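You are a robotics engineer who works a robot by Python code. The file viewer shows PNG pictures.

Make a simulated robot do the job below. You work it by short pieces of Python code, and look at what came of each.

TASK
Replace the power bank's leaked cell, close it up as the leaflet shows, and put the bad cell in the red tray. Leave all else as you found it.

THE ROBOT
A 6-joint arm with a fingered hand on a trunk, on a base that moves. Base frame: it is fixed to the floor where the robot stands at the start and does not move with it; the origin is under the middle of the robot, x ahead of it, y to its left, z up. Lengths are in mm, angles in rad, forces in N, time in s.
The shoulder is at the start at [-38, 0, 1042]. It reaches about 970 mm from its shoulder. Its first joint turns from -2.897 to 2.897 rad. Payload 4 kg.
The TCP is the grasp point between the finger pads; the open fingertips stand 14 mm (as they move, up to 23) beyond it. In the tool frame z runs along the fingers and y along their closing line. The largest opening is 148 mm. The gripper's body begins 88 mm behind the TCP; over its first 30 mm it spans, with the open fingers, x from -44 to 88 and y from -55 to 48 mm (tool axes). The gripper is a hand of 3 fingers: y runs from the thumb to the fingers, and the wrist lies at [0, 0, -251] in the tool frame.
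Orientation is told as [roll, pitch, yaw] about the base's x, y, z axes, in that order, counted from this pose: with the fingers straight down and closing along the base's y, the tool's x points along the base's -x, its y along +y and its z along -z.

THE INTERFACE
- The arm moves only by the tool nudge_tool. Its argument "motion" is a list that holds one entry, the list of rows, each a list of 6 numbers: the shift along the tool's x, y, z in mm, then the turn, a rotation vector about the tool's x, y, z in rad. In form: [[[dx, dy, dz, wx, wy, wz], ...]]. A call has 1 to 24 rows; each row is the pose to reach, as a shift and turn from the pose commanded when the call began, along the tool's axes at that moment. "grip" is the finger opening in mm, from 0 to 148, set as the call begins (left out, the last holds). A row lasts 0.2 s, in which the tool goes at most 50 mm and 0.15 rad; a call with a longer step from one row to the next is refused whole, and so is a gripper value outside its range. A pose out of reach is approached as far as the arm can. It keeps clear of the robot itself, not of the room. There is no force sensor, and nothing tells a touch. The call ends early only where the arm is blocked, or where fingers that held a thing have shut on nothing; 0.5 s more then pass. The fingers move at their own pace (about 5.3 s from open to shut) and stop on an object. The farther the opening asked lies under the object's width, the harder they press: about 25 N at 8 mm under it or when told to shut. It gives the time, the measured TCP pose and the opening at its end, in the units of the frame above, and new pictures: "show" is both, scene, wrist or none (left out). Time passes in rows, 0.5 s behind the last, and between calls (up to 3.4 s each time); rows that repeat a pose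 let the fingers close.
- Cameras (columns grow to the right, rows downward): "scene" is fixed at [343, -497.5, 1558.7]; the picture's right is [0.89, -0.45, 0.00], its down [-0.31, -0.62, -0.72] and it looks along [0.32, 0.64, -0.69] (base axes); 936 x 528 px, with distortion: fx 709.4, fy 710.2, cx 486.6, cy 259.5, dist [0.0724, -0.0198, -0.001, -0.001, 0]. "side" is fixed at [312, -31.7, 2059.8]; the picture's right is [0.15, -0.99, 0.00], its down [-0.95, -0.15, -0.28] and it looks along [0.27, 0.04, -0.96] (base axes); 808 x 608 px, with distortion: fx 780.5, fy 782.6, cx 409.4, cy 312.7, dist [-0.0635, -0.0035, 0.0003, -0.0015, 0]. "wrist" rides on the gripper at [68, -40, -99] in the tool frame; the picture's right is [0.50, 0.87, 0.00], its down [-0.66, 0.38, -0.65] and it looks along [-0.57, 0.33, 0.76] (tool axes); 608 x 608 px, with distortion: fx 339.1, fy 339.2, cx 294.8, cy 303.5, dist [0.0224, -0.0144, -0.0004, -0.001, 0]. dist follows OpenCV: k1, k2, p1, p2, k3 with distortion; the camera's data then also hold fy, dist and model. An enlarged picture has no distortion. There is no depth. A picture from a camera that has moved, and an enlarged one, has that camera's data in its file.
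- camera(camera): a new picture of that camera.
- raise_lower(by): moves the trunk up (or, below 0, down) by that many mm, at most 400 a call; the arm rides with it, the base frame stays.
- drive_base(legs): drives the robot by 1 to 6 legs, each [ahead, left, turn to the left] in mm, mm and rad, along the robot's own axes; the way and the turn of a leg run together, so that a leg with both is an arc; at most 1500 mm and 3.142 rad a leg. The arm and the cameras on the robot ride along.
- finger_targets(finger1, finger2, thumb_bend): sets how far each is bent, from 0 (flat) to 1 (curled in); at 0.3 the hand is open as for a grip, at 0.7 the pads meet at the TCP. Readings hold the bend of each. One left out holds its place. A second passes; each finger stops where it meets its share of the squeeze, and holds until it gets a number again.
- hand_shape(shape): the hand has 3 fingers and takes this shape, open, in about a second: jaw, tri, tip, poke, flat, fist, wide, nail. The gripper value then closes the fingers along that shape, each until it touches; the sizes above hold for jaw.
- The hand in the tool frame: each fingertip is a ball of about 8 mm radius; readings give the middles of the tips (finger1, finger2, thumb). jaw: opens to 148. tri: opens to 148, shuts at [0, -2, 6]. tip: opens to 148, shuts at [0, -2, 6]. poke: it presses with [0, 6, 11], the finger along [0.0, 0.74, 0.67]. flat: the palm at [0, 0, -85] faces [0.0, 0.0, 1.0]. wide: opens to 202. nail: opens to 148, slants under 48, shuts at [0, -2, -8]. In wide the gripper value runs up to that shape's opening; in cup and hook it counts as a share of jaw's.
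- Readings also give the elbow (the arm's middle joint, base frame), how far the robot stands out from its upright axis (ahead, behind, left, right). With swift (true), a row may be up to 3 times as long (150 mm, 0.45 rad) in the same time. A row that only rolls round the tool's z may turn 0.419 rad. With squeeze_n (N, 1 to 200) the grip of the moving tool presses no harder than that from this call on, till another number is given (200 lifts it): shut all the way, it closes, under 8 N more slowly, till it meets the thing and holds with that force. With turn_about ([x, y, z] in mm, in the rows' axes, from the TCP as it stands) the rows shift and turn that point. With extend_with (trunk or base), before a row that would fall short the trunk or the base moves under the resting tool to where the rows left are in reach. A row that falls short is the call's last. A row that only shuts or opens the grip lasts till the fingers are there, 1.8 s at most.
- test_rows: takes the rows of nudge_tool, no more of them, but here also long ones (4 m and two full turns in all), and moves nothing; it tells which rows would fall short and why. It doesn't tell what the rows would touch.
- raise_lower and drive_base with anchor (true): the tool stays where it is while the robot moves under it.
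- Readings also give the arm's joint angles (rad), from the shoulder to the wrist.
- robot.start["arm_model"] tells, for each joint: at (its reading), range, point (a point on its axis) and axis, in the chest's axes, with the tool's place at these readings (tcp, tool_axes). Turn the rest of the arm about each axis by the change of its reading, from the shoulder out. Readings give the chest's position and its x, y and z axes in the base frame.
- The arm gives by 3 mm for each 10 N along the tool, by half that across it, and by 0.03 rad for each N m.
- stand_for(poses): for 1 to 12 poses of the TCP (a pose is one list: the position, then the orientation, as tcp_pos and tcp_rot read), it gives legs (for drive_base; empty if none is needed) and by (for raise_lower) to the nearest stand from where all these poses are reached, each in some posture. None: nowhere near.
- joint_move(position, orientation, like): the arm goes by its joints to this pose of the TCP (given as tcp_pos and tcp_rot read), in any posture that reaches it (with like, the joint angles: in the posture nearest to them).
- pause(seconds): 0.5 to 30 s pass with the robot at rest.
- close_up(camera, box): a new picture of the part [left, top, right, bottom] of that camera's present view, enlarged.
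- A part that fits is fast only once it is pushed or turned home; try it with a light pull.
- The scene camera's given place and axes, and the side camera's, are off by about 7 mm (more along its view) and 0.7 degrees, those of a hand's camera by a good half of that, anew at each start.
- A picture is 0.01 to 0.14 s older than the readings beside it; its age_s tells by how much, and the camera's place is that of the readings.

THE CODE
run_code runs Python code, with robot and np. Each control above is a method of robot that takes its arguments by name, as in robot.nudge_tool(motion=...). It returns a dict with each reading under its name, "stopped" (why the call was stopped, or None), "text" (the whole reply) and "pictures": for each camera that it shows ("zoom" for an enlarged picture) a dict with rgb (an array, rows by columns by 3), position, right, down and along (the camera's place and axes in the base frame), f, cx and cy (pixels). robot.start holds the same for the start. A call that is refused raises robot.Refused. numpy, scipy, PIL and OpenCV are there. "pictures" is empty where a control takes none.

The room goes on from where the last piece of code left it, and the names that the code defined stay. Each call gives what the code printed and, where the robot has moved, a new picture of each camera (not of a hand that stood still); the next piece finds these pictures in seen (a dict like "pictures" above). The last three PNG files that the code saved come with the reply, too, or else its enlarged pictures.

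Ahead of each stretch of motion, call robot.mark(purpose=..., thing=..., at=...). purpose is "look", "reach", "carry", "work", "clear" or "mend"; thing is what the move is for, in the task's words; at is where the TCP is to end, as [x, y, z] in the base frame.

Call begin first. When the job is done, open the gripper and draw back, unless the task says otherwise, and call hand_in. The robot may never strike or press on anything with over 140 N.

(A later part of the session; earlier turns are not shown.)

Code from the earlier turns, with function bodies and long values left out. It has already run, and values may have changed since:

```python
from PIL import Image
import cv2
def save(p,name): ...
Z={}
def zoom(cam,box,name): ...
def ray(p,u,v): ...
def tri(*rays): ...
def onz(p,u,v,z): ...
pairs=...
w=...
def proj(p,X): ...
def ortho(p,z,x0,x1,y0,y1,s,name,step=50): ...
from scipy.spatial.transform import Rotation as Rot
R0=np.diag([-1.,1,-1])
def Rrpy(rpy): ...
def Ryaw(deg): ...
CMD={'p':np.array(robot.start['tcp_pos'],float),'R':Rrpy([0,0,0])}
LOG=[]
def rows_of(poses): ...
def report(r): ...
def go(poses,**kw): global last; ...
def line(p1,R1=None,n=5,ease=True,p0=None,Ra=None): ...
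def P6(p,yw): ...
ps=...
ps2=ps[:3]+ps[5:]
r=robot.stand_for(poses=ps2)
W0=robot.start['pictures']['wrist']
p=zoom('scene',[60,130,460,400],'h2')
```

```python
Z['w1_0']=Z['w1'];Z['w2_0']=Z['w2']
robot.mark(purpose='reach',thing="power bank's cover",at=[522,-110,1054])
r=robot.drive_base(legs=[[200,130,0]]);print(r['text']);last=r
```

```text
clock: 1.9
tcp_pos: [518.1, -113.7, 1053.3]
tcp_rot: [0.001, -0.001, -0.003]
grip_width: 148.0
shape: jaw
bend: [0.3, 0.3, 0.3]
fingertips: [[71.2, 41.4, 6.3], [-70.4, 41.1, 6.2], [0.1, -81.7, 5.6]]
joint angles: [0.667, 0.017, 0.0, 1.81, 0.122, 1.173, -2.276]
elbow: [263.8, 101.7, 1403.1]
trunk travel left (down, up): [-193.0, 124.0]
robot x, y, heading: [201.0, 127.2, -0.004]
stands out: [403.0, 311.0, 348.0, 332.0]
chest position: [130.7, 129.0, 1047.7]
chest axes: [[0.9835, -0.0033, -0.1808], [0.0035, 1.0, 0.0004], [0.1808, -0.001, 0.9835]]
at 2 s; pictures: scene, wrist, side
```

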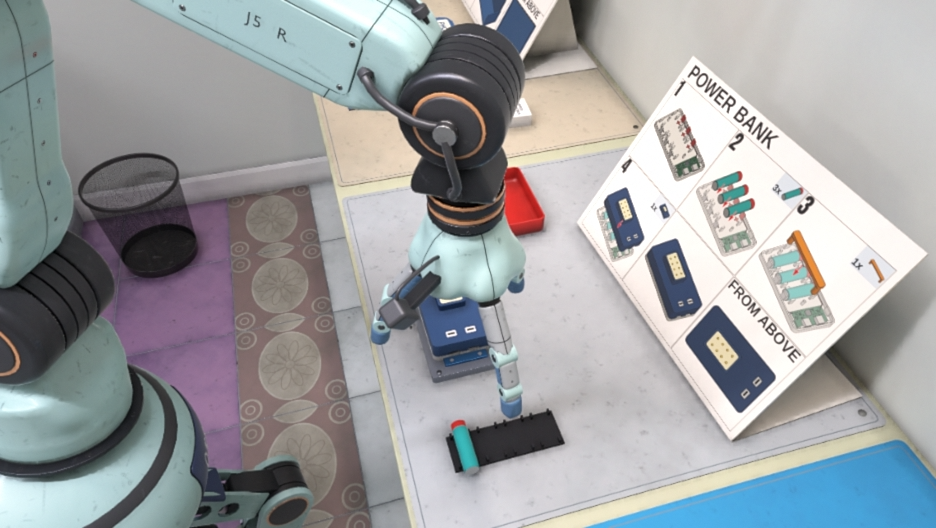

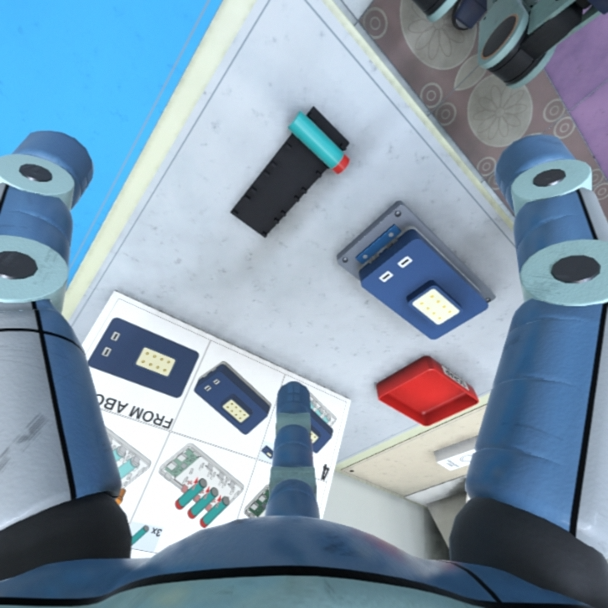

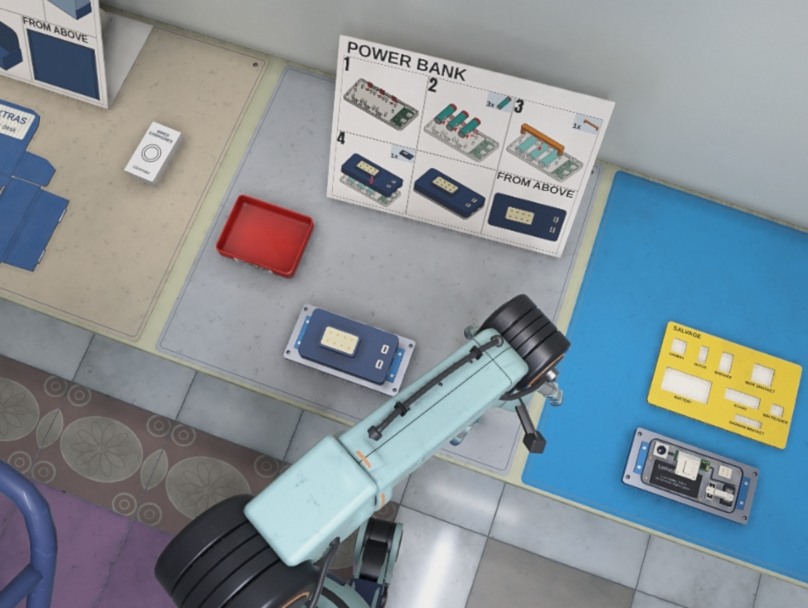

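```python
CMD['p']=np.array(last['tcp_pos'],float);CMD['R']=Rrpy([0,0,-0.003])
def zoom(cam,box,name):
    r=robot.close_up(camera=cam,box=box); p=r['pictures']['zoom']; save(p,name+'.png'); Z[name]=p
    p['tcp']=np.array(r.get('tcp_pos',last['tcp_pos']));p['rot']=np.array(r.get('tcp_rot',last['tcp_rot']));p['cam']=cam;p['cmd']=dict(CMD)
    return p
p=zoom('wrist',[330,190,500,360],'w1_1')
print(p['tcp'],p['rot'],p['position'],Rrpy(p['rot']).T@(p['position']-p['tcp']))
with np.printoptions(precision=4): print(Rrpy(p['rot']).T@np.c_[p['right'],p['down'],p['along']], R0.T@np.c_[W0['right'],W0['down'],W0['along']])
p=zoom('wrist',[220,95,370,245],'w2_1')
p=zoom('scene',[350,210,560,430],'h1')
```

```text
[ 518.1 -113.7 1053.3] [ 0. -0. -0.] [ 449.5 -151.8 1152.9] [ 68.39 -38.21 -99.71]
[[ 0.4981 -0.6558 -0.5673]
 [ 0.8671  0.3773  0.3251]
 [ 0.0007 -0.6539  0.7566]] [[ 0.4996 -0.6562 -0.5655]
 [ 0.8662  0.3781  0.3267]
 [-0.0005 -0.6531  0.7572]]
at 2 s; pictures: w1_1.png, w2_1.png, h1.png
```

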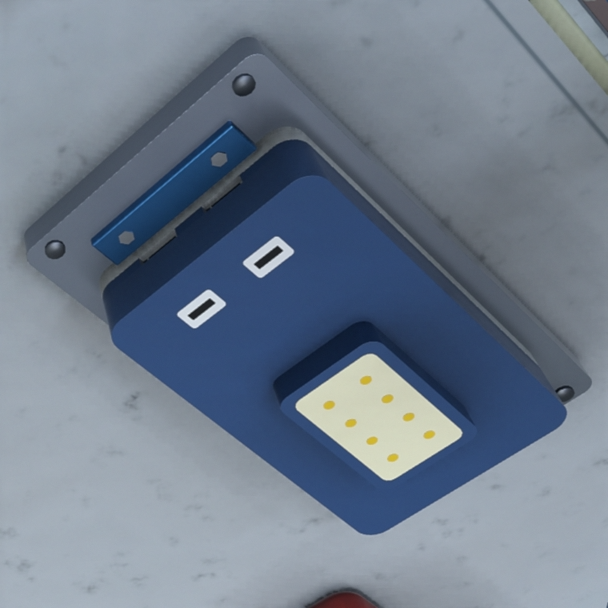

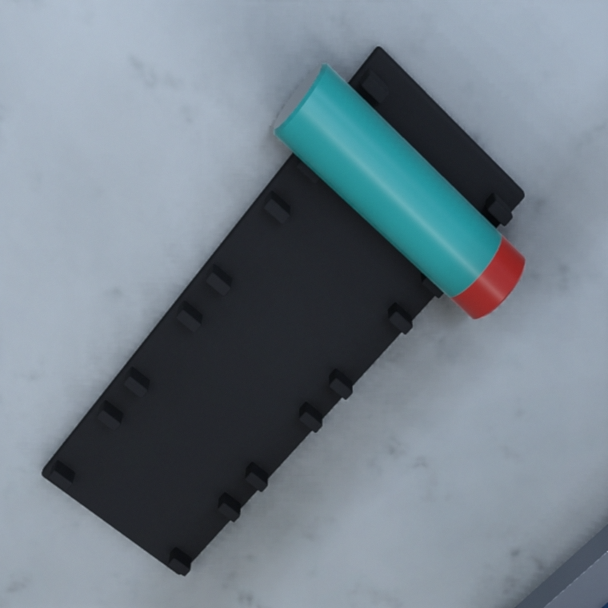

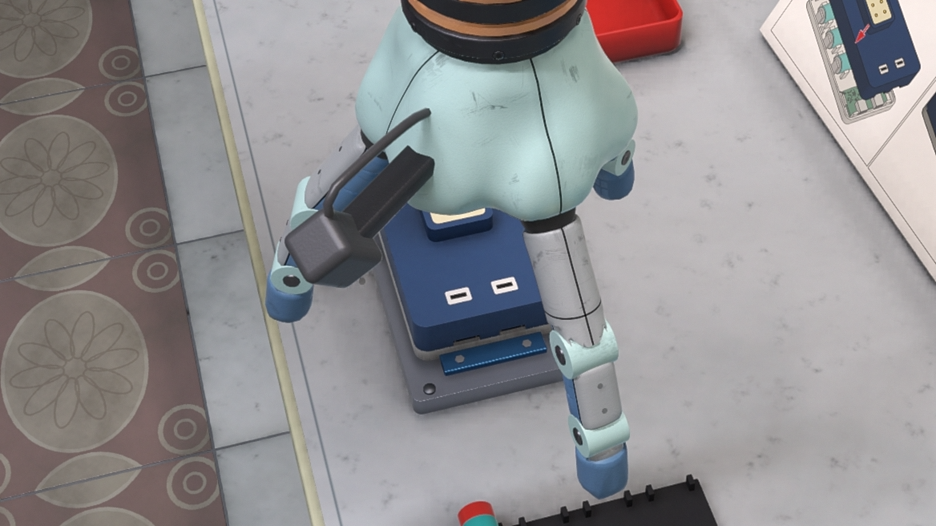

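```python
w_1={'sBR':(244,84),'sTR':(55,249),'u2':(269,257),'u1':(202,309),'l8':(366,380),'l5':(429,435),'l4':(329,405),'l1':(393,457)}
for k in w_1: print(k,*tri(ray(Z['w1_0'],*w[k]),ray(Z['w1_1'],*w_1[k])),*tri(ray(Z['w1_0'],*w[k]),ray(Z['w1_1'],*w_1[k]),ray(Z['b1'],*pairs[k][0])))
robot.mark(purpose='reach',thing="power bank's cover",at=[606,107,915])
r=go(line([606,107,915],Ryaw(-100.3),n=16))
```

```text
sBR [539.42  27.45 812.03] [0.21, 0.21] [536.53  26.37 814.14] [1.56, 2.17, 3.5]
sTR [616.71  12.83 811.17] [0.08, 0.08] [612.45  11.11 814.73] [1.43, 2.26, 3.26]
u2 [572.03  57.12 840.91] [0.21, 0.21] [568.5   55.26 843.58] [1.47, 2.25, 3.4]
u1 [597.82  52.23 840.63] [0.24, 0.24] [593.79  50.16 843.71] [1.54, 2.25, 3.39]
l8 [588.46 109.37 851.65] [0.1, 0.1] [584.51 106.84 854.43] [1.43, 2.45, 3.64]
l5 [595.92 145.66 851.08] [0.07, 0.07] [591.57 142.3  854.24] [1.34, 2.59, 3.7]
l4 [602.28 106.51 851.73] [0.1, 0.1] [598.33 104.27 854.33] [1.51, 2.41, 3.71]
l1 [608.91 141.82 851.86] [0.13, 0.13] [605.06 139.44 854.27] [1.52, 2.34, 3.68]
t 5.6 stopped None tcp [606.6, 108.2, 914.1] [-0.001, 0.001, -1.752] grip 148.0 bend [0.3, 0.3, 0.3] 
 tips [[71.2, 41.4, 6.3], [-70.4, 41.1, 6.2], [0.1, -81.7, 5.6]] 
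 cmd [606. 107. 915.] err [ 0.6  1.2 -0.9] rot err mrad [ 1.16  0.8  -1.43] q [0.047, 0.187, 0.0, 1.967, 0.012, 0.805, 0.124]
at 6 s; pictures: scene, wrist, side
```

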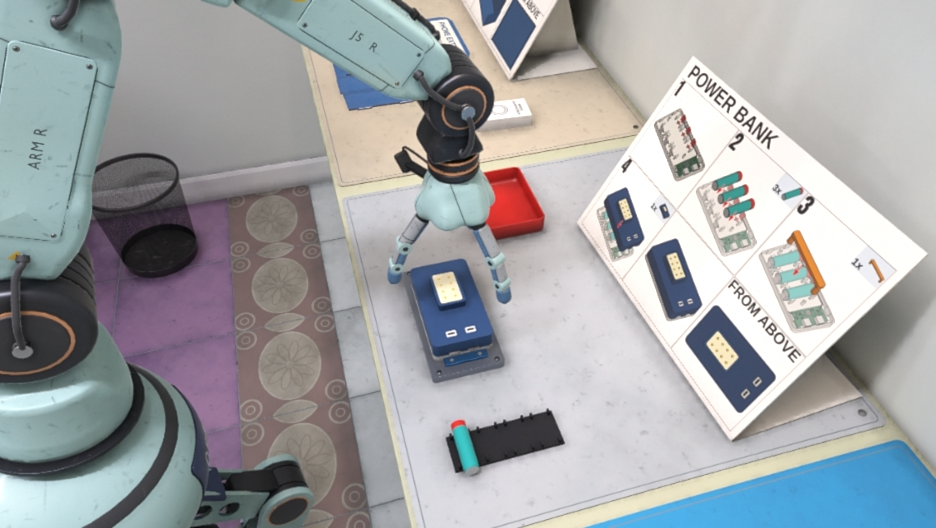

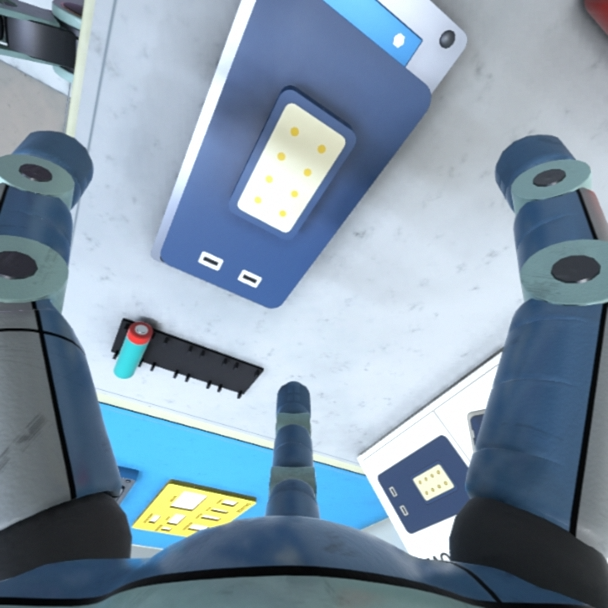

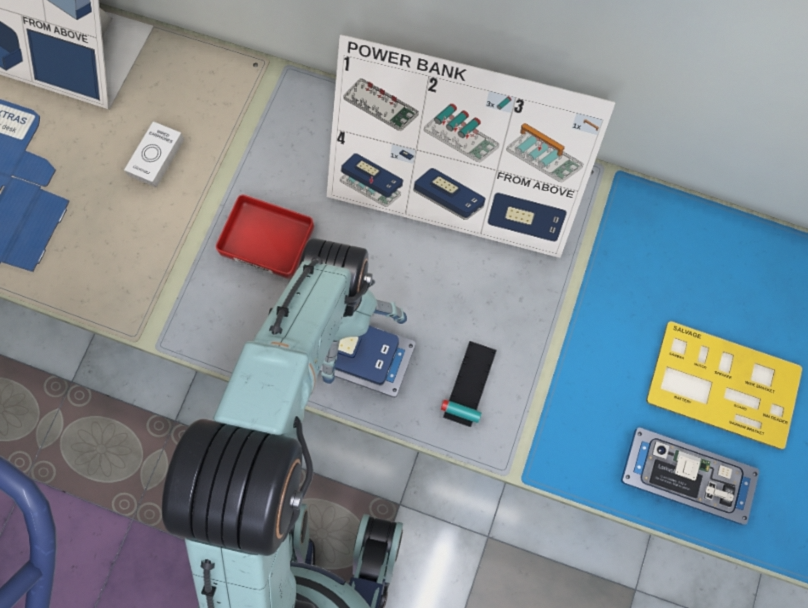

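```python
p=zoom('wrist',[140,0,480,340],'w1_2')
print(p['tcp'],p['rot'],p['position'],Rrpy(p['rot']).T@(p['position']-p['tcp']))
with np.printoptions(precision=4): print(Rrpy(p['rot']).T@np.c_[p['right'],p['down'],p['along']])
p=zoom('wrist',[100,270,275,445],'w2_2')
p=zoom('scene',[370,220,540,390],'s_2')
W2=seen['wrist']
```

```text
[606.6 108.2 914.1] [-0.    0.   -1.75] [ 579.5  183.4 1015.3] [  69.19  -40.31 -101.09]
[[ 0.4986 -0.6549 -0.5679]
 [ 0.8668  0.3772  0.3261]
 [ 0.0005 -0.6548  0.7558]]
at 6 s; pictures: w1_2.png, w2_2.png, s_2.png
```

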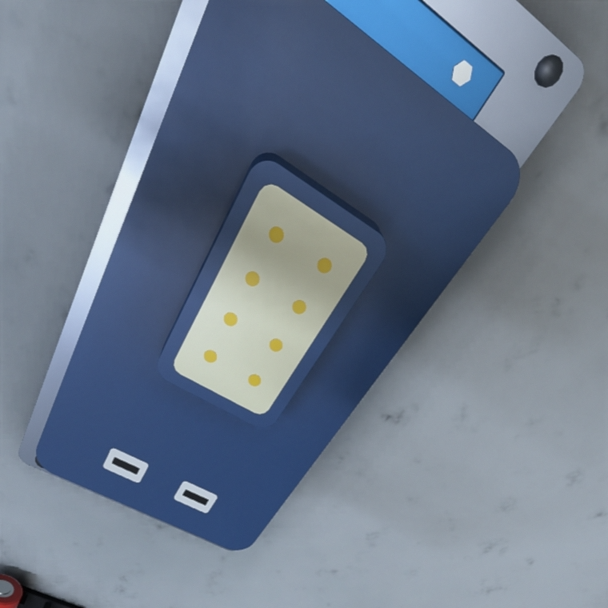

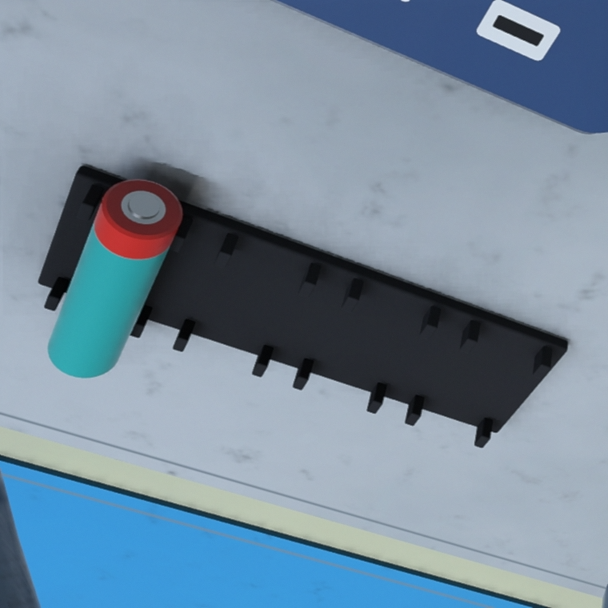

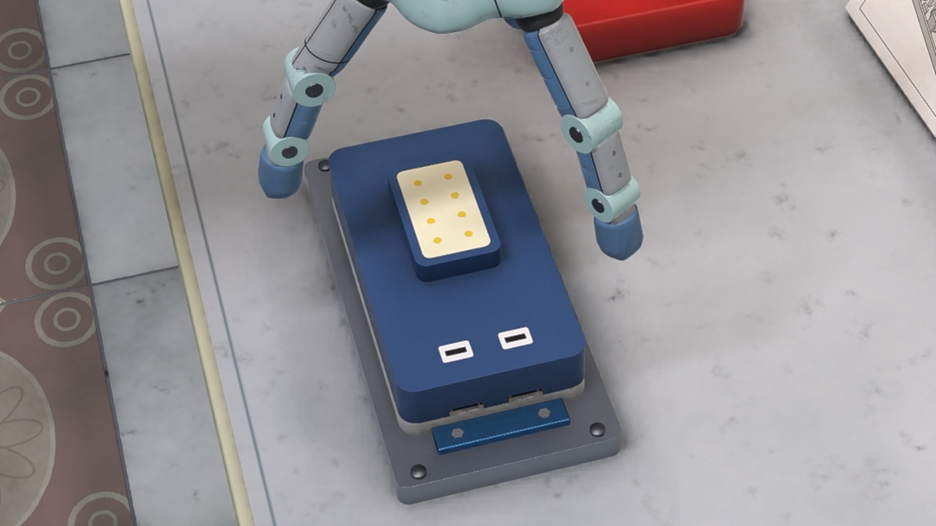

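```python
from scipy.optimize import least_squares
def blob(p,uv,r=9):
    im=p['rgb'].astype(float);u,v=int(round(uv[0])),int(round(uv[1]))
    pa=im[v-r:v+r+1,u-r:u+r+1];c=pa[r-1:r+2,r-1:r+2].reshape(-1,3).mean(0)
    d=np.linalg.norm(pa-c,axis=2);th=0.5*np.percentile(d,85)
    n,lab=cv2.connectedComponents((d<th).astype(np.uint8));m=lab==lab[r,r]
    ys,xs=np.nonzero(m);return (u-r+xs.mean(),v-r+ys.mean())
OBS=[]  # (pic, view id, point, u, v, sigma)
def add(name,view,d,refine=(),sig=1.0,r=9):
    p=Z[name]
    for k,uv in d.items():
        if k[0] in refine:
            uv2=blob(p,uv,r if k[0]!='u' else 20)
            if np.hypot(uv2[0]-uv[0],uv2[1]-uv[1])<3: uv=uv2
        OBS.append((p,view,k,uv[0],uv[1],sig))
add('b1','side',{**{k:v[0] for k,v in pairs.items()},'sTL':(169,101),'hTL':(180,168),'hBL':(134,279),'hTR':(668,339),'hBR':(626,453)},'lu')
add('b2','scene',{**{k:v[1] for k,v in pairs.items()},'hTR':(560,388),'hBR':(455,413)},'lu')
add('w1_0','w0',{**w,'hTR':(125,231),'hBR':(209,179)},'lu')
add('w1_1','w1',{**w_1,'hTR':(126,238),'hBR':(219,160)},'lu')
add('w1_2','w2',{'l5':(276,234),'l1':(324,265),'l8':(210,356),'l4':(254,380),'u2':(126,466),'u1':(195,497),'sTL':(548,71),'hTL':(462,73)},'lu',r=12)
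LEVEL=[['l1','l4','l5','l8'],['u1','u2'],['sBL','sBR','sTR','sTL'],['hTL','hTR','hBR','hBL']]
CAL={'wrist':np.zeros(6),'scene':np.zeros(6),'side':np.zeros(6)};VW={};PT={}
def corr(p,c,n=None):
    Rc=np.c_[p['right'],p['down'],p['along']]
    q=dict(p);pos=p['position']+Rc@c[:3];Rn=Rc@Rot.from_rotvec(c[3:]).as_matrix()
    if n is not None: pos=pos+n[:3];Rn=Rot.from_rotvec(n[3:]).as_matrix()@Rn
    q['position']=pos;q['right'],q['down'],q['along']=Rn.T;return q
def cp(p,view=None,cam=None):
    cam=cam or p.get('cam') or ('wrist' if view and view[0]=='w' else view)
    return corr(p,CAL[cam],VW.get(view))
def BA(verbose=True):
    views=sorted({o[1] for o in OBS if o[1][0]=='w'});pts=sorted({o[2] for o in OBS})
    for k in pts:
        if k not in PT:
            rs=[ray(o[0],o[3],o[4]) for o in OBS if o[2]==k]
            PT[k]=tri(*rs)[0] if len(rs)>1 else rs[0][0]+rs[0][1]*(820-rs[0][0][2])/rs[0][1][2]
    cams=['wrist','scene','side'];sc={'wrist':np.r_[[2.5]*3,[0.005]*3],'scene':np.r_[5,5,9,[0.008]*3],'side':np.r_[5,5,9,[0.008]*3]}
    sv=np.r_[[0.6]*3,[0.001]*3]
    x0=np.concatenate([CAL[c]/sc[c] for c in cams]+[VW.get(v,np.zeros(6))/sv for v in views]+[PT[k] for k in pts])
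    groups={}
    for o in OBS: groups.setdefault((id(o[0]),o[1]),[]).append(o)
    def un(x):
        for i,c in enumerate(cams): CAL[c]=x[6*i:6*i+6]*sc[c]
        for i,v in enumerate(views): VW[v]=x[18+6*i:24+6*i]*sv
        o=18+6*len(views)
        for i,k in enumerate(pts): PT[k]=x[o+3*i:o+3*i+3].copy()
        return o
    def f(x):
        o=un(x);res=[x[:o]]
        for g in groups.values():
            v=g[0][1];q=corr(g[0][0],CAL['wrist' if v[0]=='w' else v],VW.get(v))
            uv=proj(q,np.array([PT[a[2]] for a in g]))
            res.append(((uv-np.array([a[3:5] for a in g]))/np.array([a[5] for a in g])[:,None]).ravel())
        for L in LEVEL:
            z=np.array([PT[k][2] for k in L if k in pts]);res.append((z-z.mean())/0.1)
        return np.concatenate(res)
    s=least_squares(f,x0,loss='soft_l1',f_scale=2);o=un(s.x)
    C=np.linalg.pinv(s.jac.T@s.jac);sd=np.sqrt(np.diag(C))
    print('rms',np.sqrt(np.mean(s.fun**2)),'max',np.abs(s.fun).max())
    for i,c in enumerate(cams): print(c,CAL[c][:3],CAL[c][3:]*1000,'sd',sd[6*i:6*i+6]*sc[c]*[1,1,1,1e3,1e3,1e3])
    if verbose:
        for v in views: print(v,VW[v][:3],VW[v][3:]*1000)
        for i,k in enumerate(pts): print(k,PT[k],sd[o+3*i:o+3*i+3])
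BA()
```

```text
rms 0.27912101154273244 max 1.0168120647493721
wrist [1.24 0.11 0.08] [-2.37 -0.17 -4.91] sd [1.15 1.92 1.88 2.28 2.8  2.95]
scene [-3.39  1.39  3.77] [-4.02  6.04  8.13] sd [3.64 3.61 3.59 3.68 3.87 4.01]
side [ 1.46 -0.49 -5.87] [ 4.23 -0.73 -0.28] sd [4.04 3.99 5.13 3.15 3.19 3.44]
w0 [ 0.25 -0.02  0.07] [-0.17 -0.35 -0.26]
w1 [-0.28  0.03  0.16] [0.21 0.19 0.19]
w2 [ 0.06 -0.   -0.23] [0.03 0.09 0.2 ]
hBL [591.1  195.62 817.95] [1.11 1.33 2.75]
hBR [560.74  35.86 817.96] [0.87 0.84 2.75]
hTL [628.64 188.47 817.95] [1.04 1.26 2.75]
hTR [598.07  28.76 817.95] [0.83 0.8  2.75]
l1 [607.66 142.28 853.29] [0.93 1.08 2.68]
l4 [600.9  106.76 853.29] [0.87 0.97 2.68]
l5 [593.9  144.88 853.3 ] [0.95 1.1  2.68]
l8 [587.11 109.37 853.3 ] [0.89 0.98 2.68]
sBL [573.65 211.26 813.66] [1.12 1.4  2.77]
sBR [538.76  27.92 813.65] [0.89 0.82 2.77]
sTL [650.66 196.63 813.66] [1.07 1.3  2.77]
sTR [615.51  13.18 813.65] [0.83 0.75 2.77]
u1 [596.63  52.4  842.66] [0.8  0.82 2.68]
u2 [571.03  57.27 842.66] [0.83 0.85 2.68]
at 6 s; pictures: none, as the robot has not moved
```

```python
def tipsW(r=None):
    r=r or last
    return np.array(r['tcp_pos'])+np.array(r['fingertips'])@Rrpy(r['tcp_rot']).T
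def drawballs(q,pts,name,rad=8):
    im=q['rgb'].copy()
    for X in pts:
        uv=proj(q,X)[0];d=(X-q['position'])@q['along']
        n=(X-q['position']);n/=np.linalg.norm(n);a=np.cross(n,[0,0,1]);a/=np.linalg.norm(a);b=np.cross(n,a)
        t=np.linspace(0,2*np.pi,40);c=proj(q,X+rad*(np.outer(np.cos(t),a)+np.outer(np.sin(t),b)))
        cv2.polylines(im,[np.round(c*16).astype(np.int32)],True,(255,0,0),1,cv2.LINE_AA,4)
    Image.fromarray(im).save(name)
drawballs(cp(Z['s_2']),tipsW(),'d1.png')
drawballs(cp(W2,'w2'),tipsW(),'d2.png')
ev=(PT['sBL']-PT['sBR']+PT['sTL']-PT['sTR']);ev[2]=0;ev/=np.linalg.norm(ev);eu=np.array([ev[1],-ev[0],0]);ez=np.array([0,0,1.])
C0=np.mean([PT[k] for k in LEVEL[2]],0);print(C0,np.degrees(np.arctan2(eu[1],eu[0])))
C0[2]=0
def B(u,v,z): return C0+u*eu+v*ev+z*ez
def toB(X): X=np.array(X)-C0;return np.stack([X@eu,X@ev,X@ez],-1)
def orthoB(p,z,u0,u1,v0,v1,s,name,step=10):
    us=np.arange(u1,u0,-1/s);vs=np.arange(v1,v0,-1/s)
    U,V=np.meshgrid(us,vs,indexing='ij');P=C0+U[...,None]*eu+V[...,None]*ev+z*ez
    uv=proj(p,P).astype(np.float32)
    im=cv2.remap(p['rgb'],uv[...,0],uv[...,1],cv2.INTER_CUBIC).copy();g=im.copy()
    for x in np.arange(np.ceil(u0/step)*step,u1,step):
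        r=int(round((u1-x)*s));cv2.line(g,(0,r),(im.shape[1],r),(0,255,0),1)
    for y in np.arange(np.ceil(v0/step)*step,v1,step):
        c=int(round((v1-y)*s));cv2.line(g,(c,0),(c,im.shape[0]),(0,255,0),1)
    raw=im;im=cv2.addWeighted(im,0.65,g,0.35,0)
    for x in np.arange(np.ceil(u0/step)*step,u1,step): cv2.putText(im,str(int(x)),(2,int(round((u1-x)*s))-2),0,0.4,(255,0,0),1)
    for y in np.arange(np.ceil(v0/step)*step,v1,step): cv2.putText(im,str(int(y)),(int(round((v1-y)*s))+2,12),0,0.4,(255,0,0),1)
    if name: Image.fromarray(im).save(name)
    return raw
orthoB(cp(Z['b1'],'side'),842.6,-60,60,-100,100,5,'o1.png')
for k in PT: print(k,toB(PT[k]))
```

```text
[594.65 112.25 813.66] -10.81147328430878
hBL [-19.12  81.23 817.95]
hBR [-18.98 -81.39 817.96]
hTL [ 19.09  81.25 817.95]
hTR [ 19.03 -81.36 817.95]
l1 [  7.15  31.94 853.29]
l4 [  7.17  -4.22 853.29]
l5 [ -6.85  31.91 853.3 ]
l8 [ -6.87  -4.24 853.3 ]
sBL [-39.2   93.31 813.66]
sBR [-39.08 -93.31 813.65]
sTL [ 39.2   93.4  813.66]
sTR [ 39.08 -93.4  813.65]
u1 [ 13.17 -58.42 842.66]
u2 [-12.89 -58.43 842.66]
at 6 s; pictures: d1.png, d2.png, o1.png
```

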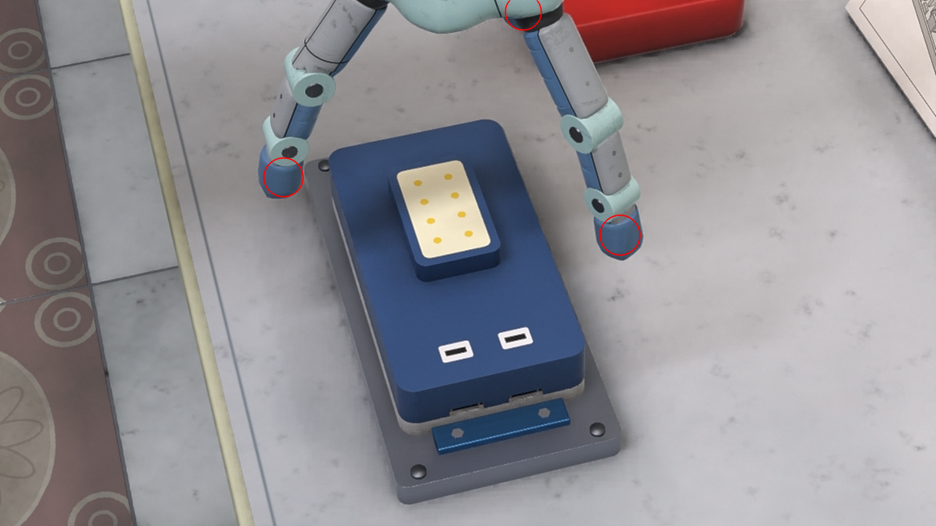

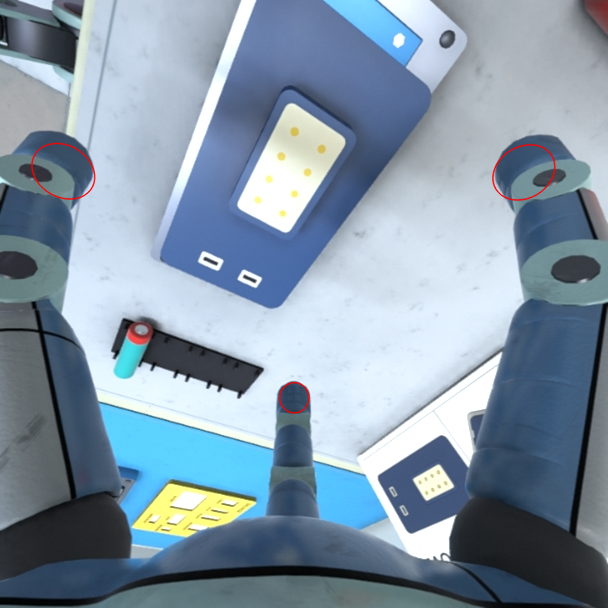

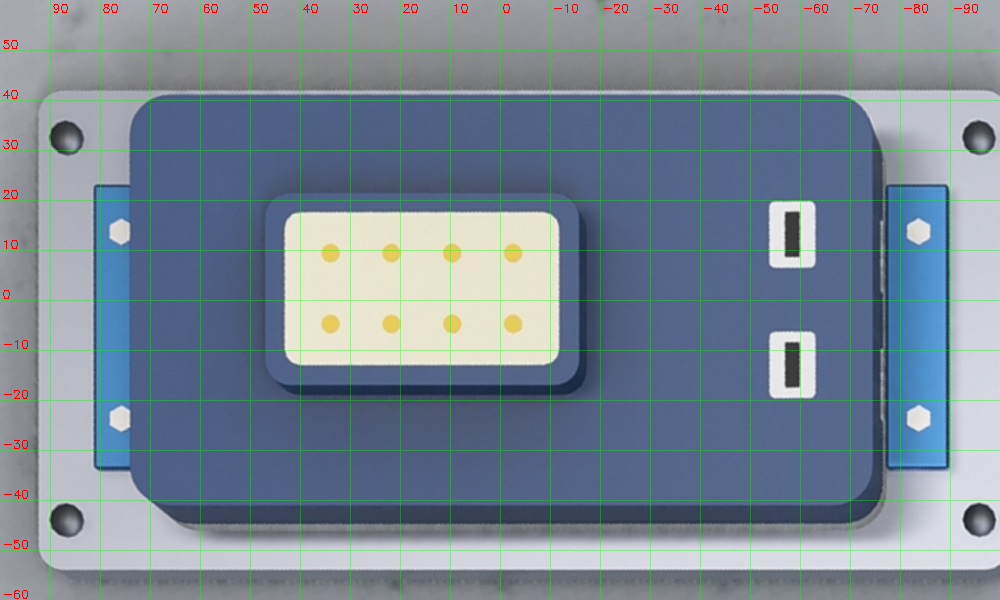

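```python
YB=np.degrees(np.arctan2(eu[1],eu[0]));RA=Ryaw(YB-90)
G_cover=B(16.3,0,846.5)
robot.mark(purpose='reach',thing="power bank's cover",at=G_cover.tolist())
r=go(line(B(16.3,0,875),RA,n=3,ease=False)+line(G_cover,RA,n=4,p0=B(16.3,0,875),Ra=RA),grip=136)
r=go([(G_cover,RA)]*2,grip=100)
p=zoom('scene',[370,220,540,390],'s_3')
p=zoom('wrist',[0,0,608,608],'w_3')
```

```text
t 7.5 stopped None tcp [611.3, 110.7, 846.6] [-0.001, 0.002, -1.759] grip 135.7 bend [0.33, 0.33, 0.33] 
 tips [[66.1, 38.3, 6.2], [-65.7, 38.3, 6.5], [0.2, -76.4, 5.7]] 
 cmd [610.66 109.19 846.5 ] err [0.64 1.51 0.1 ] rot err mrad [2.15 0.61 0.49] q [0.04, 0.319, 0.0, 1.998, 0.012, 0.644, 0.136]
t 9.2 stopped None tcp [613.0, 110.3, 846.8] [0.002, -0.001, -1.758] grip 87.8 bend [0.49, 0.49, 0.42] 
 tips [[37.3, 28.0, 6.0], [-37.5, 29.3, 6.1], [0.7, -63.4, 5.6]] 
 cmd [610.66 109.19 846.5 ] err [2.34 1.11 0.3 ] rot err mrad [-1.36 -1.78  1.49] q [0.04, 0.321, 0.0, 1.997, 0.012, 0.639, 0.136]
at 9 s; pictures: scene, wrist, side, s_3.png, w_3.png
```

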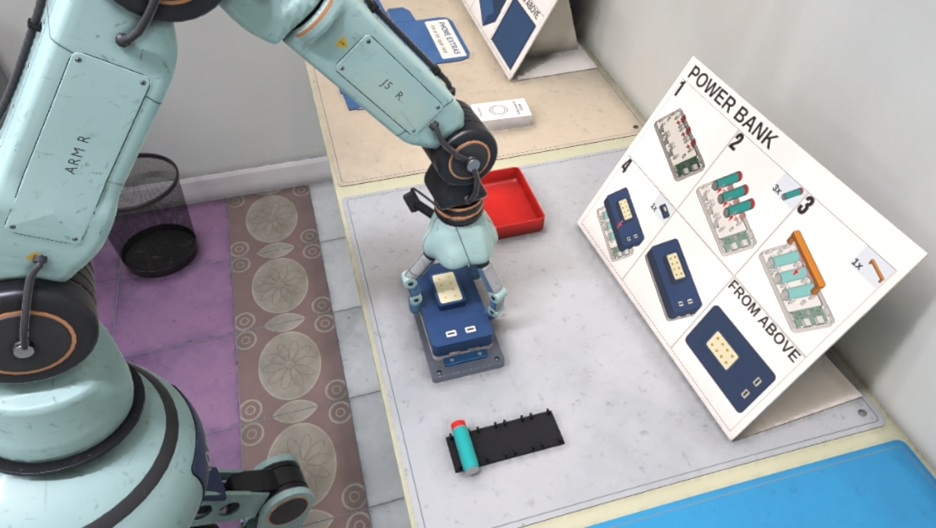

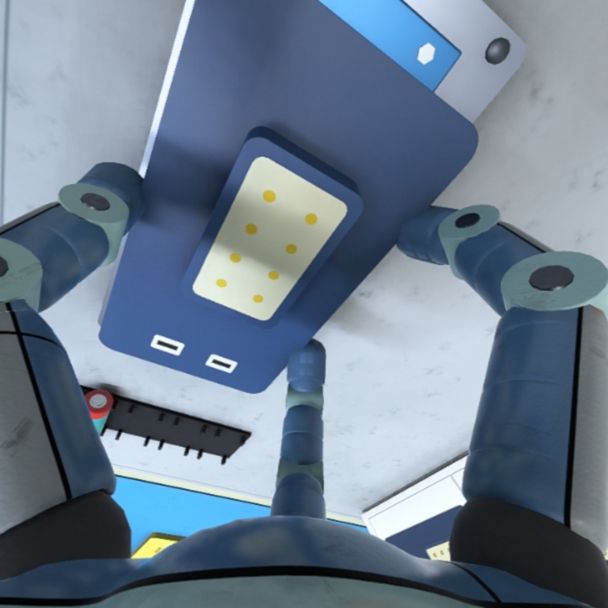

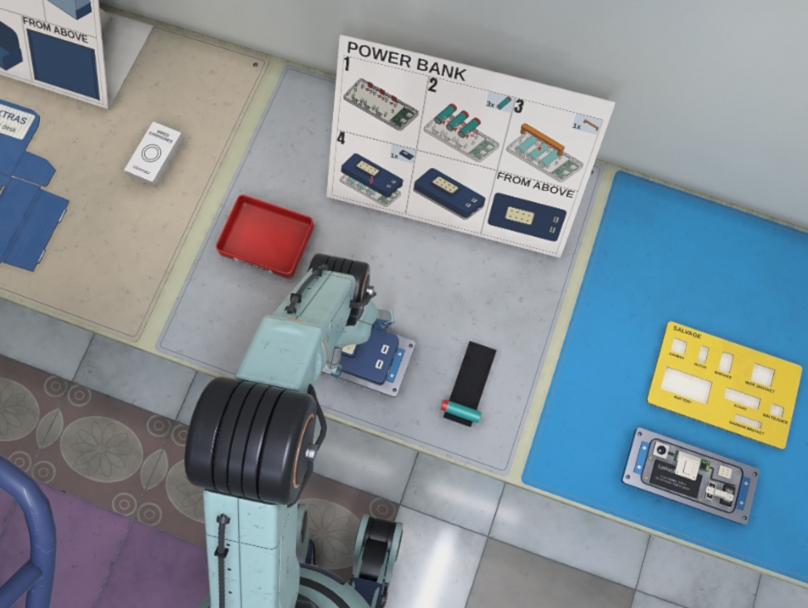

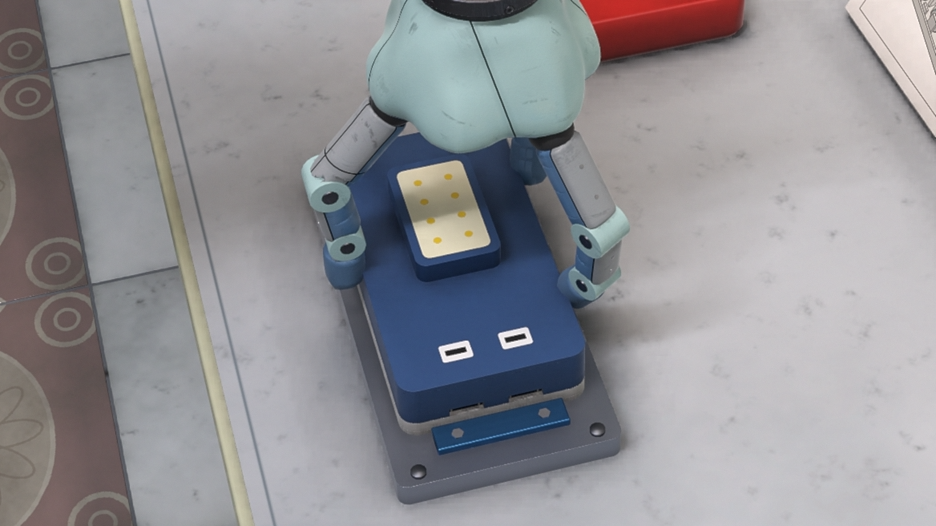

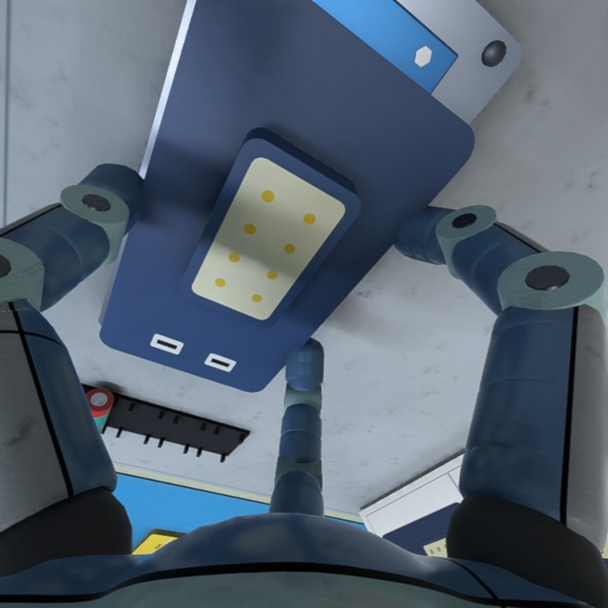

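```python
add('w_3','w3',{'l5':(267,196),'l1':(309,219),'l8':(220,282),'l4':(256,298),'u2':(166,343),'u1':(220,362),'sTL':(494,53),'hTL':(423,56)},'lu',r=10)
robot.mark(purpose='reach',thing="power bank's cover",at=B(16.3,0,839).tolist())
G_cover=B(16.3,0,839)
r=go([(CMD['p'],RA)],grip=124)
r=go(line(G_cover,RA,n=2))
p=zoom('scene',[370,220,540,390],'s_4')
p=zoom('wrist',[0,0,608,608],'w_4')
drawballs(cp(Z['s_4']),tipsW(),'d1.png')
```

```text
t 10.5 stopped None tcp [611.2, 110.8, 847.5] [-0.002, 0.0, -1.761] grip 124.9 bend [0.36, 0.36, 0.36] 
 tips [[60.6, 34.4, 6.0], [-59.8, 36.7, 5.6], [-0.7, -69.9, 6.4]] 
 cmd [610.66 109.19 846.5 ] err [0.54 1.61 1.  ] rot err mrad [ 0.38  1.96 -1.51] q [0.04, 0.321, 0.0, 1.997, 0.012, 0.644, 0.136]
t 11.3 stopped None tcp [612.7, 110.3, 838.9] [-0.002, 0.0, -1.761] grip 123.9 bend [0.37, 0.36, 0.36] 
 tips [[60.6, 34.4, 6.0], [-61.1, 35.2, 4.8], [-0.7, -69.9, 6.4]] 
 cmd [610.66 109.19 839.  ] err [ 2.04  1.11 -0.1 ] rot err mrad [ 0.38  1.96 -1.51] q [0.04, 0.337, 0.0, 2.0, 0.012, 0.625, 0.136]
at 11 s; pictures: scene, wrist, side, s_4.png, w_4.png, d1.png
```

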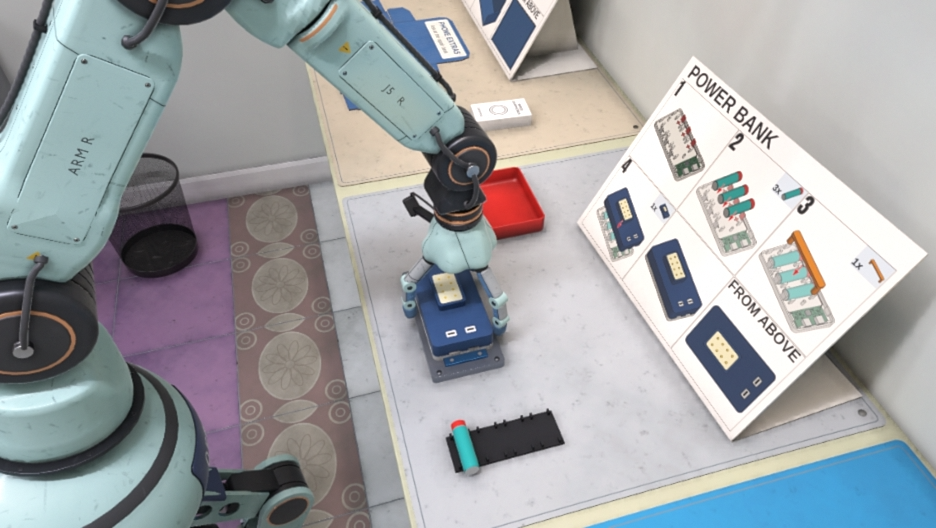

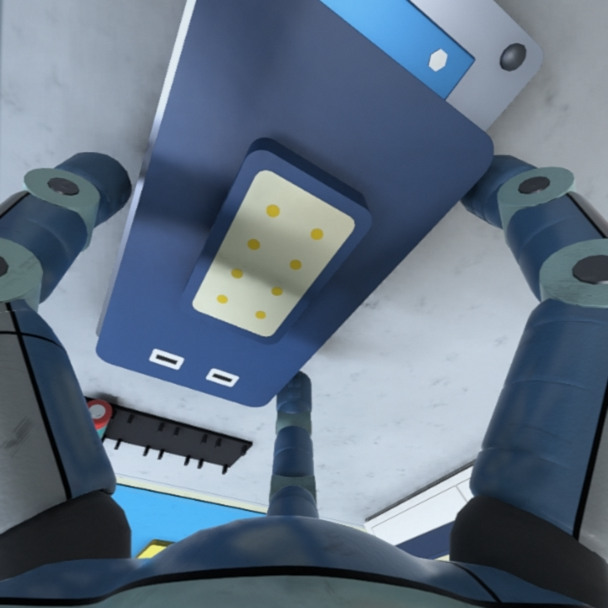

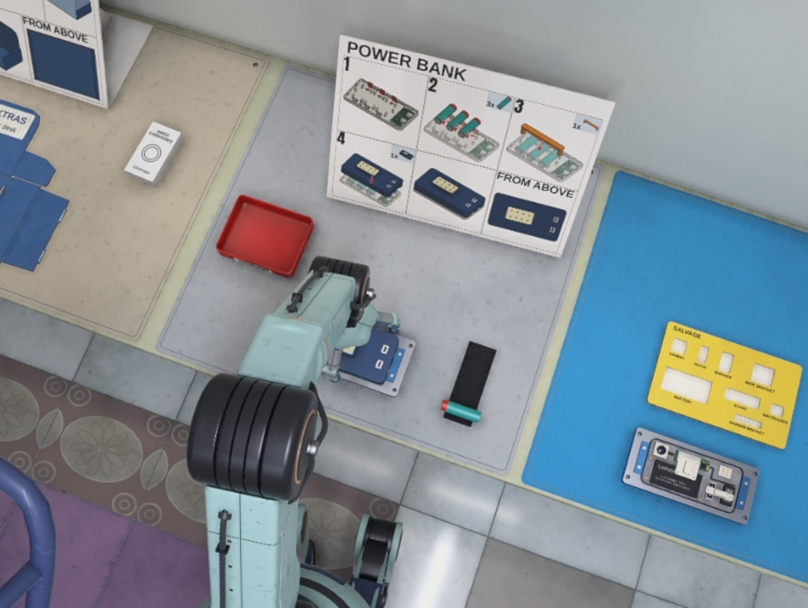

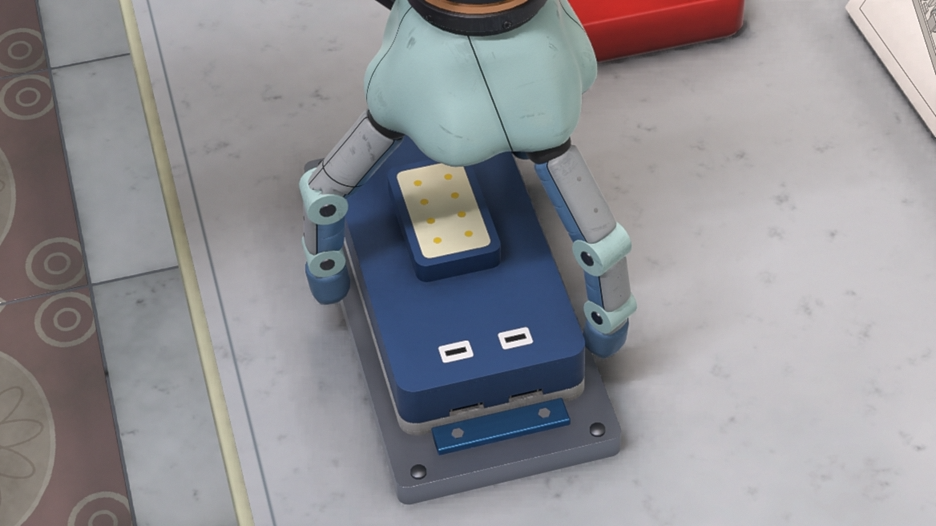

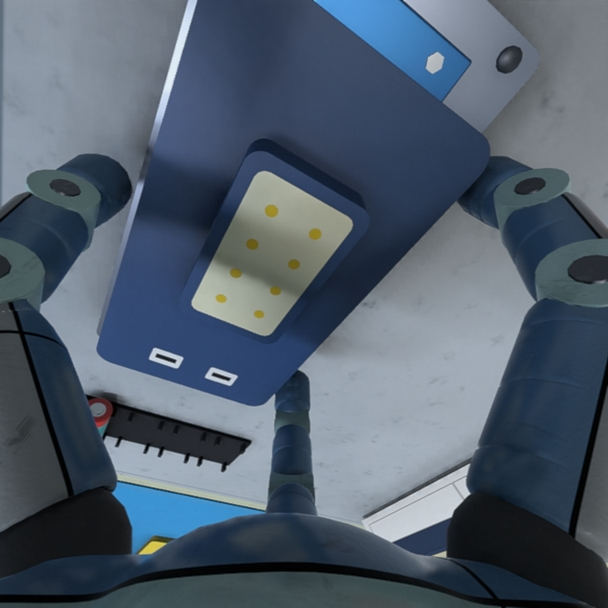

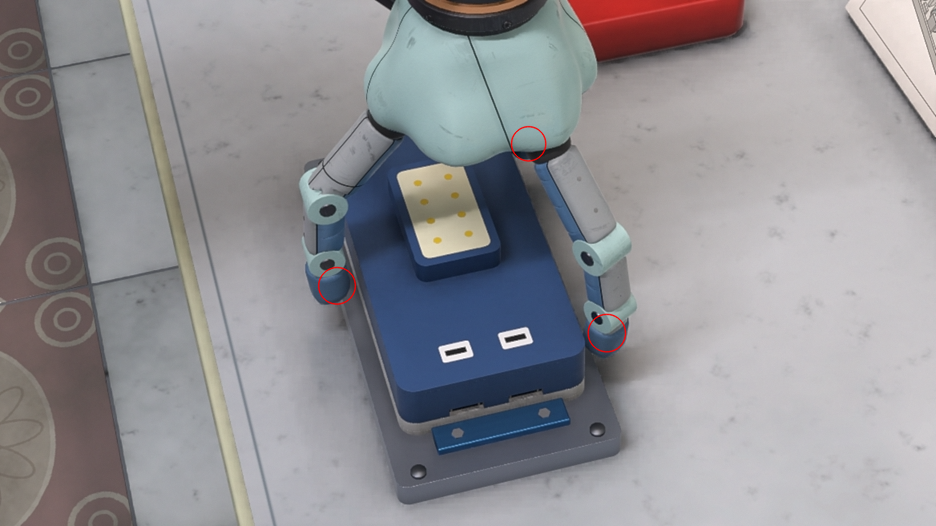

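```python
add('w_4','w4',{'l5':(271,211),'l1':(315,234),'l8':(221,298),'l4':(259,314),'u2':(166,358),'u1':(221,376),'sTL':(509,60),'hTL':(435,62)},'lu',r=10)
r=go([(G_cover,RA)],grip=100)
p=zoom('scene',[370,220,540,390],'s_5')
p=zoom('wrist',[0,0,608,608],'w_5')
BA(False)
for k in ['u1','u2','l1']: print(k,toB(PT[k]))
print(VW)
```

```text
t 12.6 stopped None tcp [613.0, 109.5, 839.0] [0.003, 0.0, -1.762] grip 88.6 bend [0.49, 0.49, 0.43] 
 tips [[37.2, 27.8, 6.1], [-38.4, 29.0, 6.1], [0.6, -64.4, 5.3]] 
 cmd [610.66 109.19 839.  ] err [2.34 0.31 0.  ] rot err mrad [-0.57 -2.95 -2.51] q [0.04, 0.337, 0.0, 1.998, 0.012, 0.623, 0.136]
rms 0.3200430110623064 max 1.5689824897536278
wrist [0.71 0.14 0.01] [-3.44 -0.49 -4.73] sd [1.08 1.86 1.85 2.1  2.69 2.85]
scene [-3.11  1.39  3.76] [-3.86  6.45  8.02] sd [3.62 3.6  3.43 3.66 3.85 3.95]
side [ 1.23 -0.56 -5.26] [ 4.52  0.01 -0.07] sd [3.98 3.95 4.81 3.11 3.12 3.38]
u1 [ 13.74 -58.99 843.34]
u2 [-12.3  -59.   843.34]
l1 [  7.71  31.25 854.02]
{'w0': array([ 0.28,  0.01,  0.04, -0.  , -0.  , -0.  ]), 'w1': array([-0.3 , -0.01,  0.19,  0.  ,  0.  ,  0.  ]), 'w2': array([ 0.94, -0.47,  0.05, -0.  , -0.  ,  0.  ]), 'w3': array([-0.63,  0.65, -0.55,  0.  ,  0.  ,  0.  ]), 'w4': array([-0.14, -0.13,  0.24, -0.  ,  0.  , -0.  ])}
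at 13 s; pictures: scene, wrist, side, s_5.png, w_5.png
```

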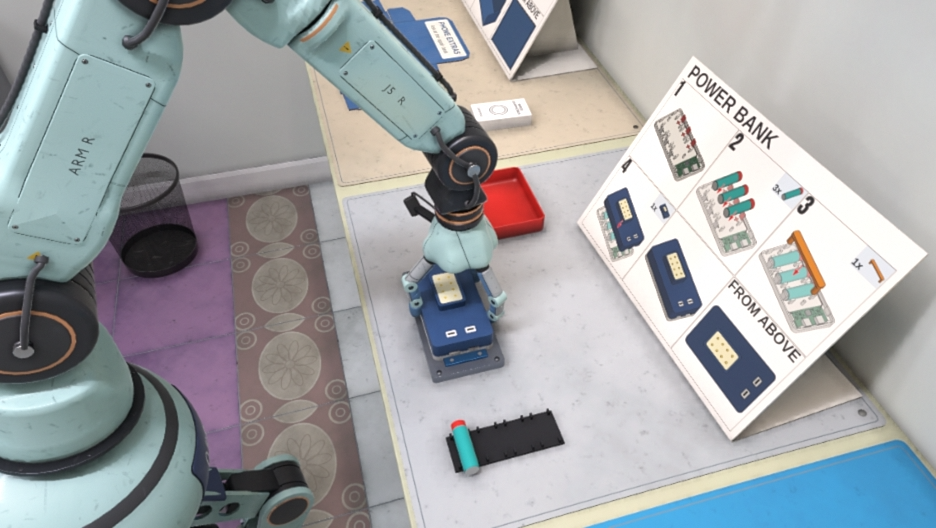

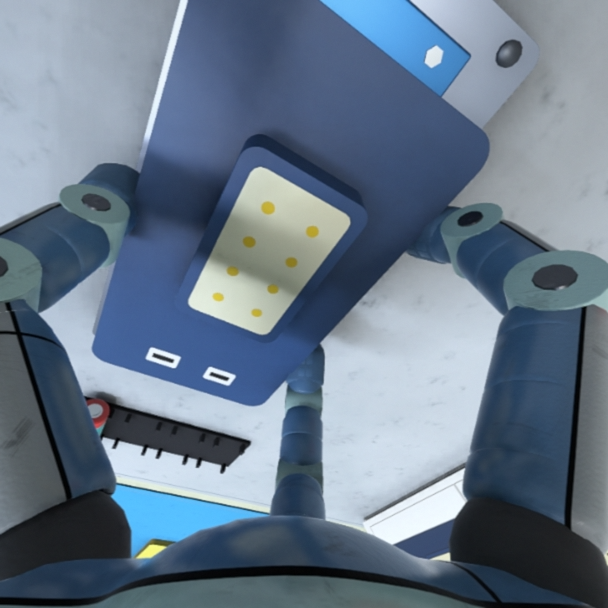

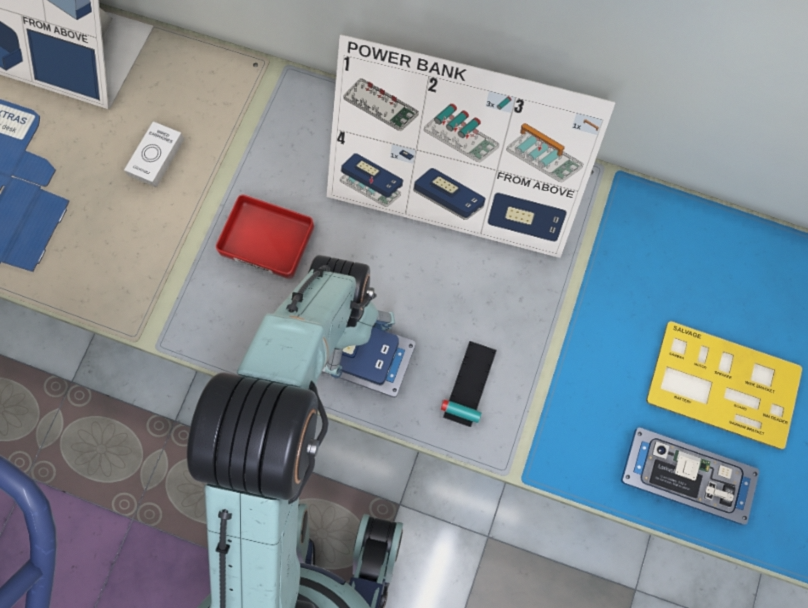

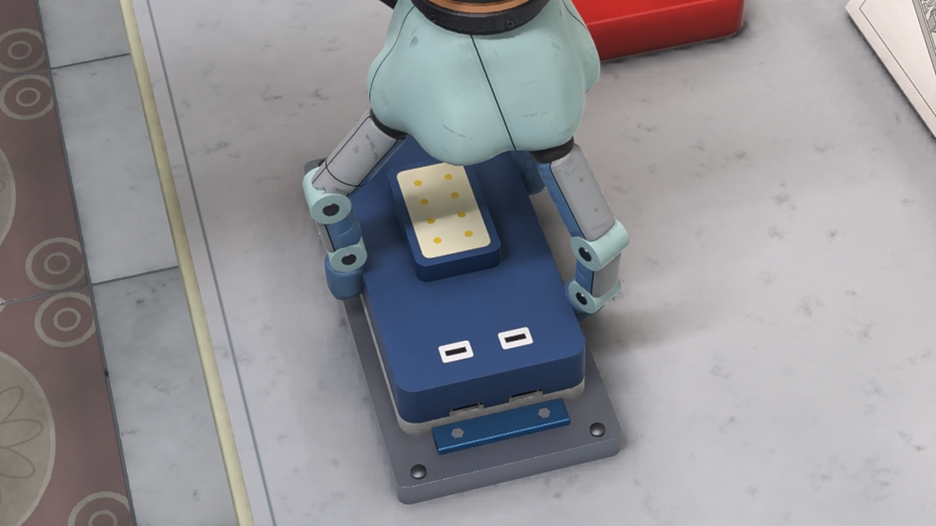

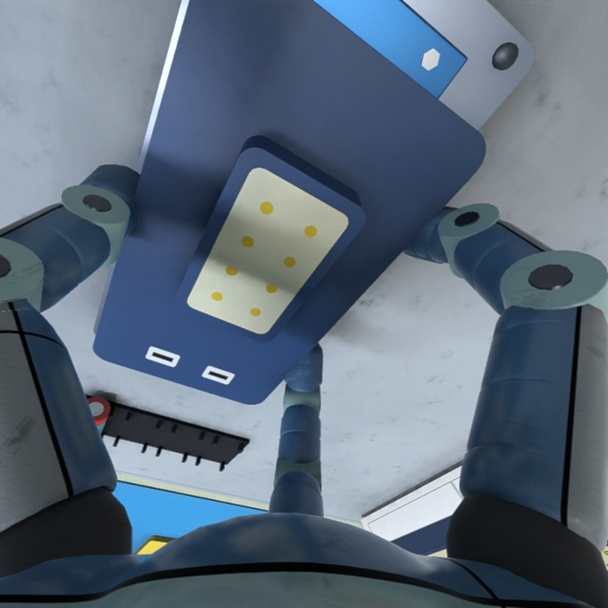

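```python
add('w_5','w5',{'l5':(266,208),'l1':(310,231),'l8':(217,296),'l4':(255,312),'u2':(162,357),'u1':(218,374),'sTL':(505,56),'hTL':(431,59)},'lu',r=10)
robot.mark(purpose='work',thing="power bank's cover",at=B(16.3,0,885).tolist())
r=go([(B(16.3,0,839+d),RA) for d in (2,5,8,12,17,25,35,46)])
p=zoom('scene',[370,220,540,390],'s_6')
p=zoom('wrist',[0,0,608,608],'w_6')
```

```text
t 14.6 stopped None tcp [612.1, 110.6, 885.4] [-0.003, 0.0, -1.761] grip 98.5 bend [0.43, 0.43, 0.44] 
 tips [[49.1, 28.6, 5.3], [-50.0, 29.4, 5.1], [0.0, -57.6, 6.2]] 
 cmd [610.66 109.19 885.  ] err [1.44 1.41 0.4 ] rot err mrad [ 0.56  2.95 -1.51] q [0.04, 0.248, 0.0, 1.974, 0.012, 0.738, 0.138]
at 15 s; pictures: scene, wrist, side, s_6.png, w_6.png
```

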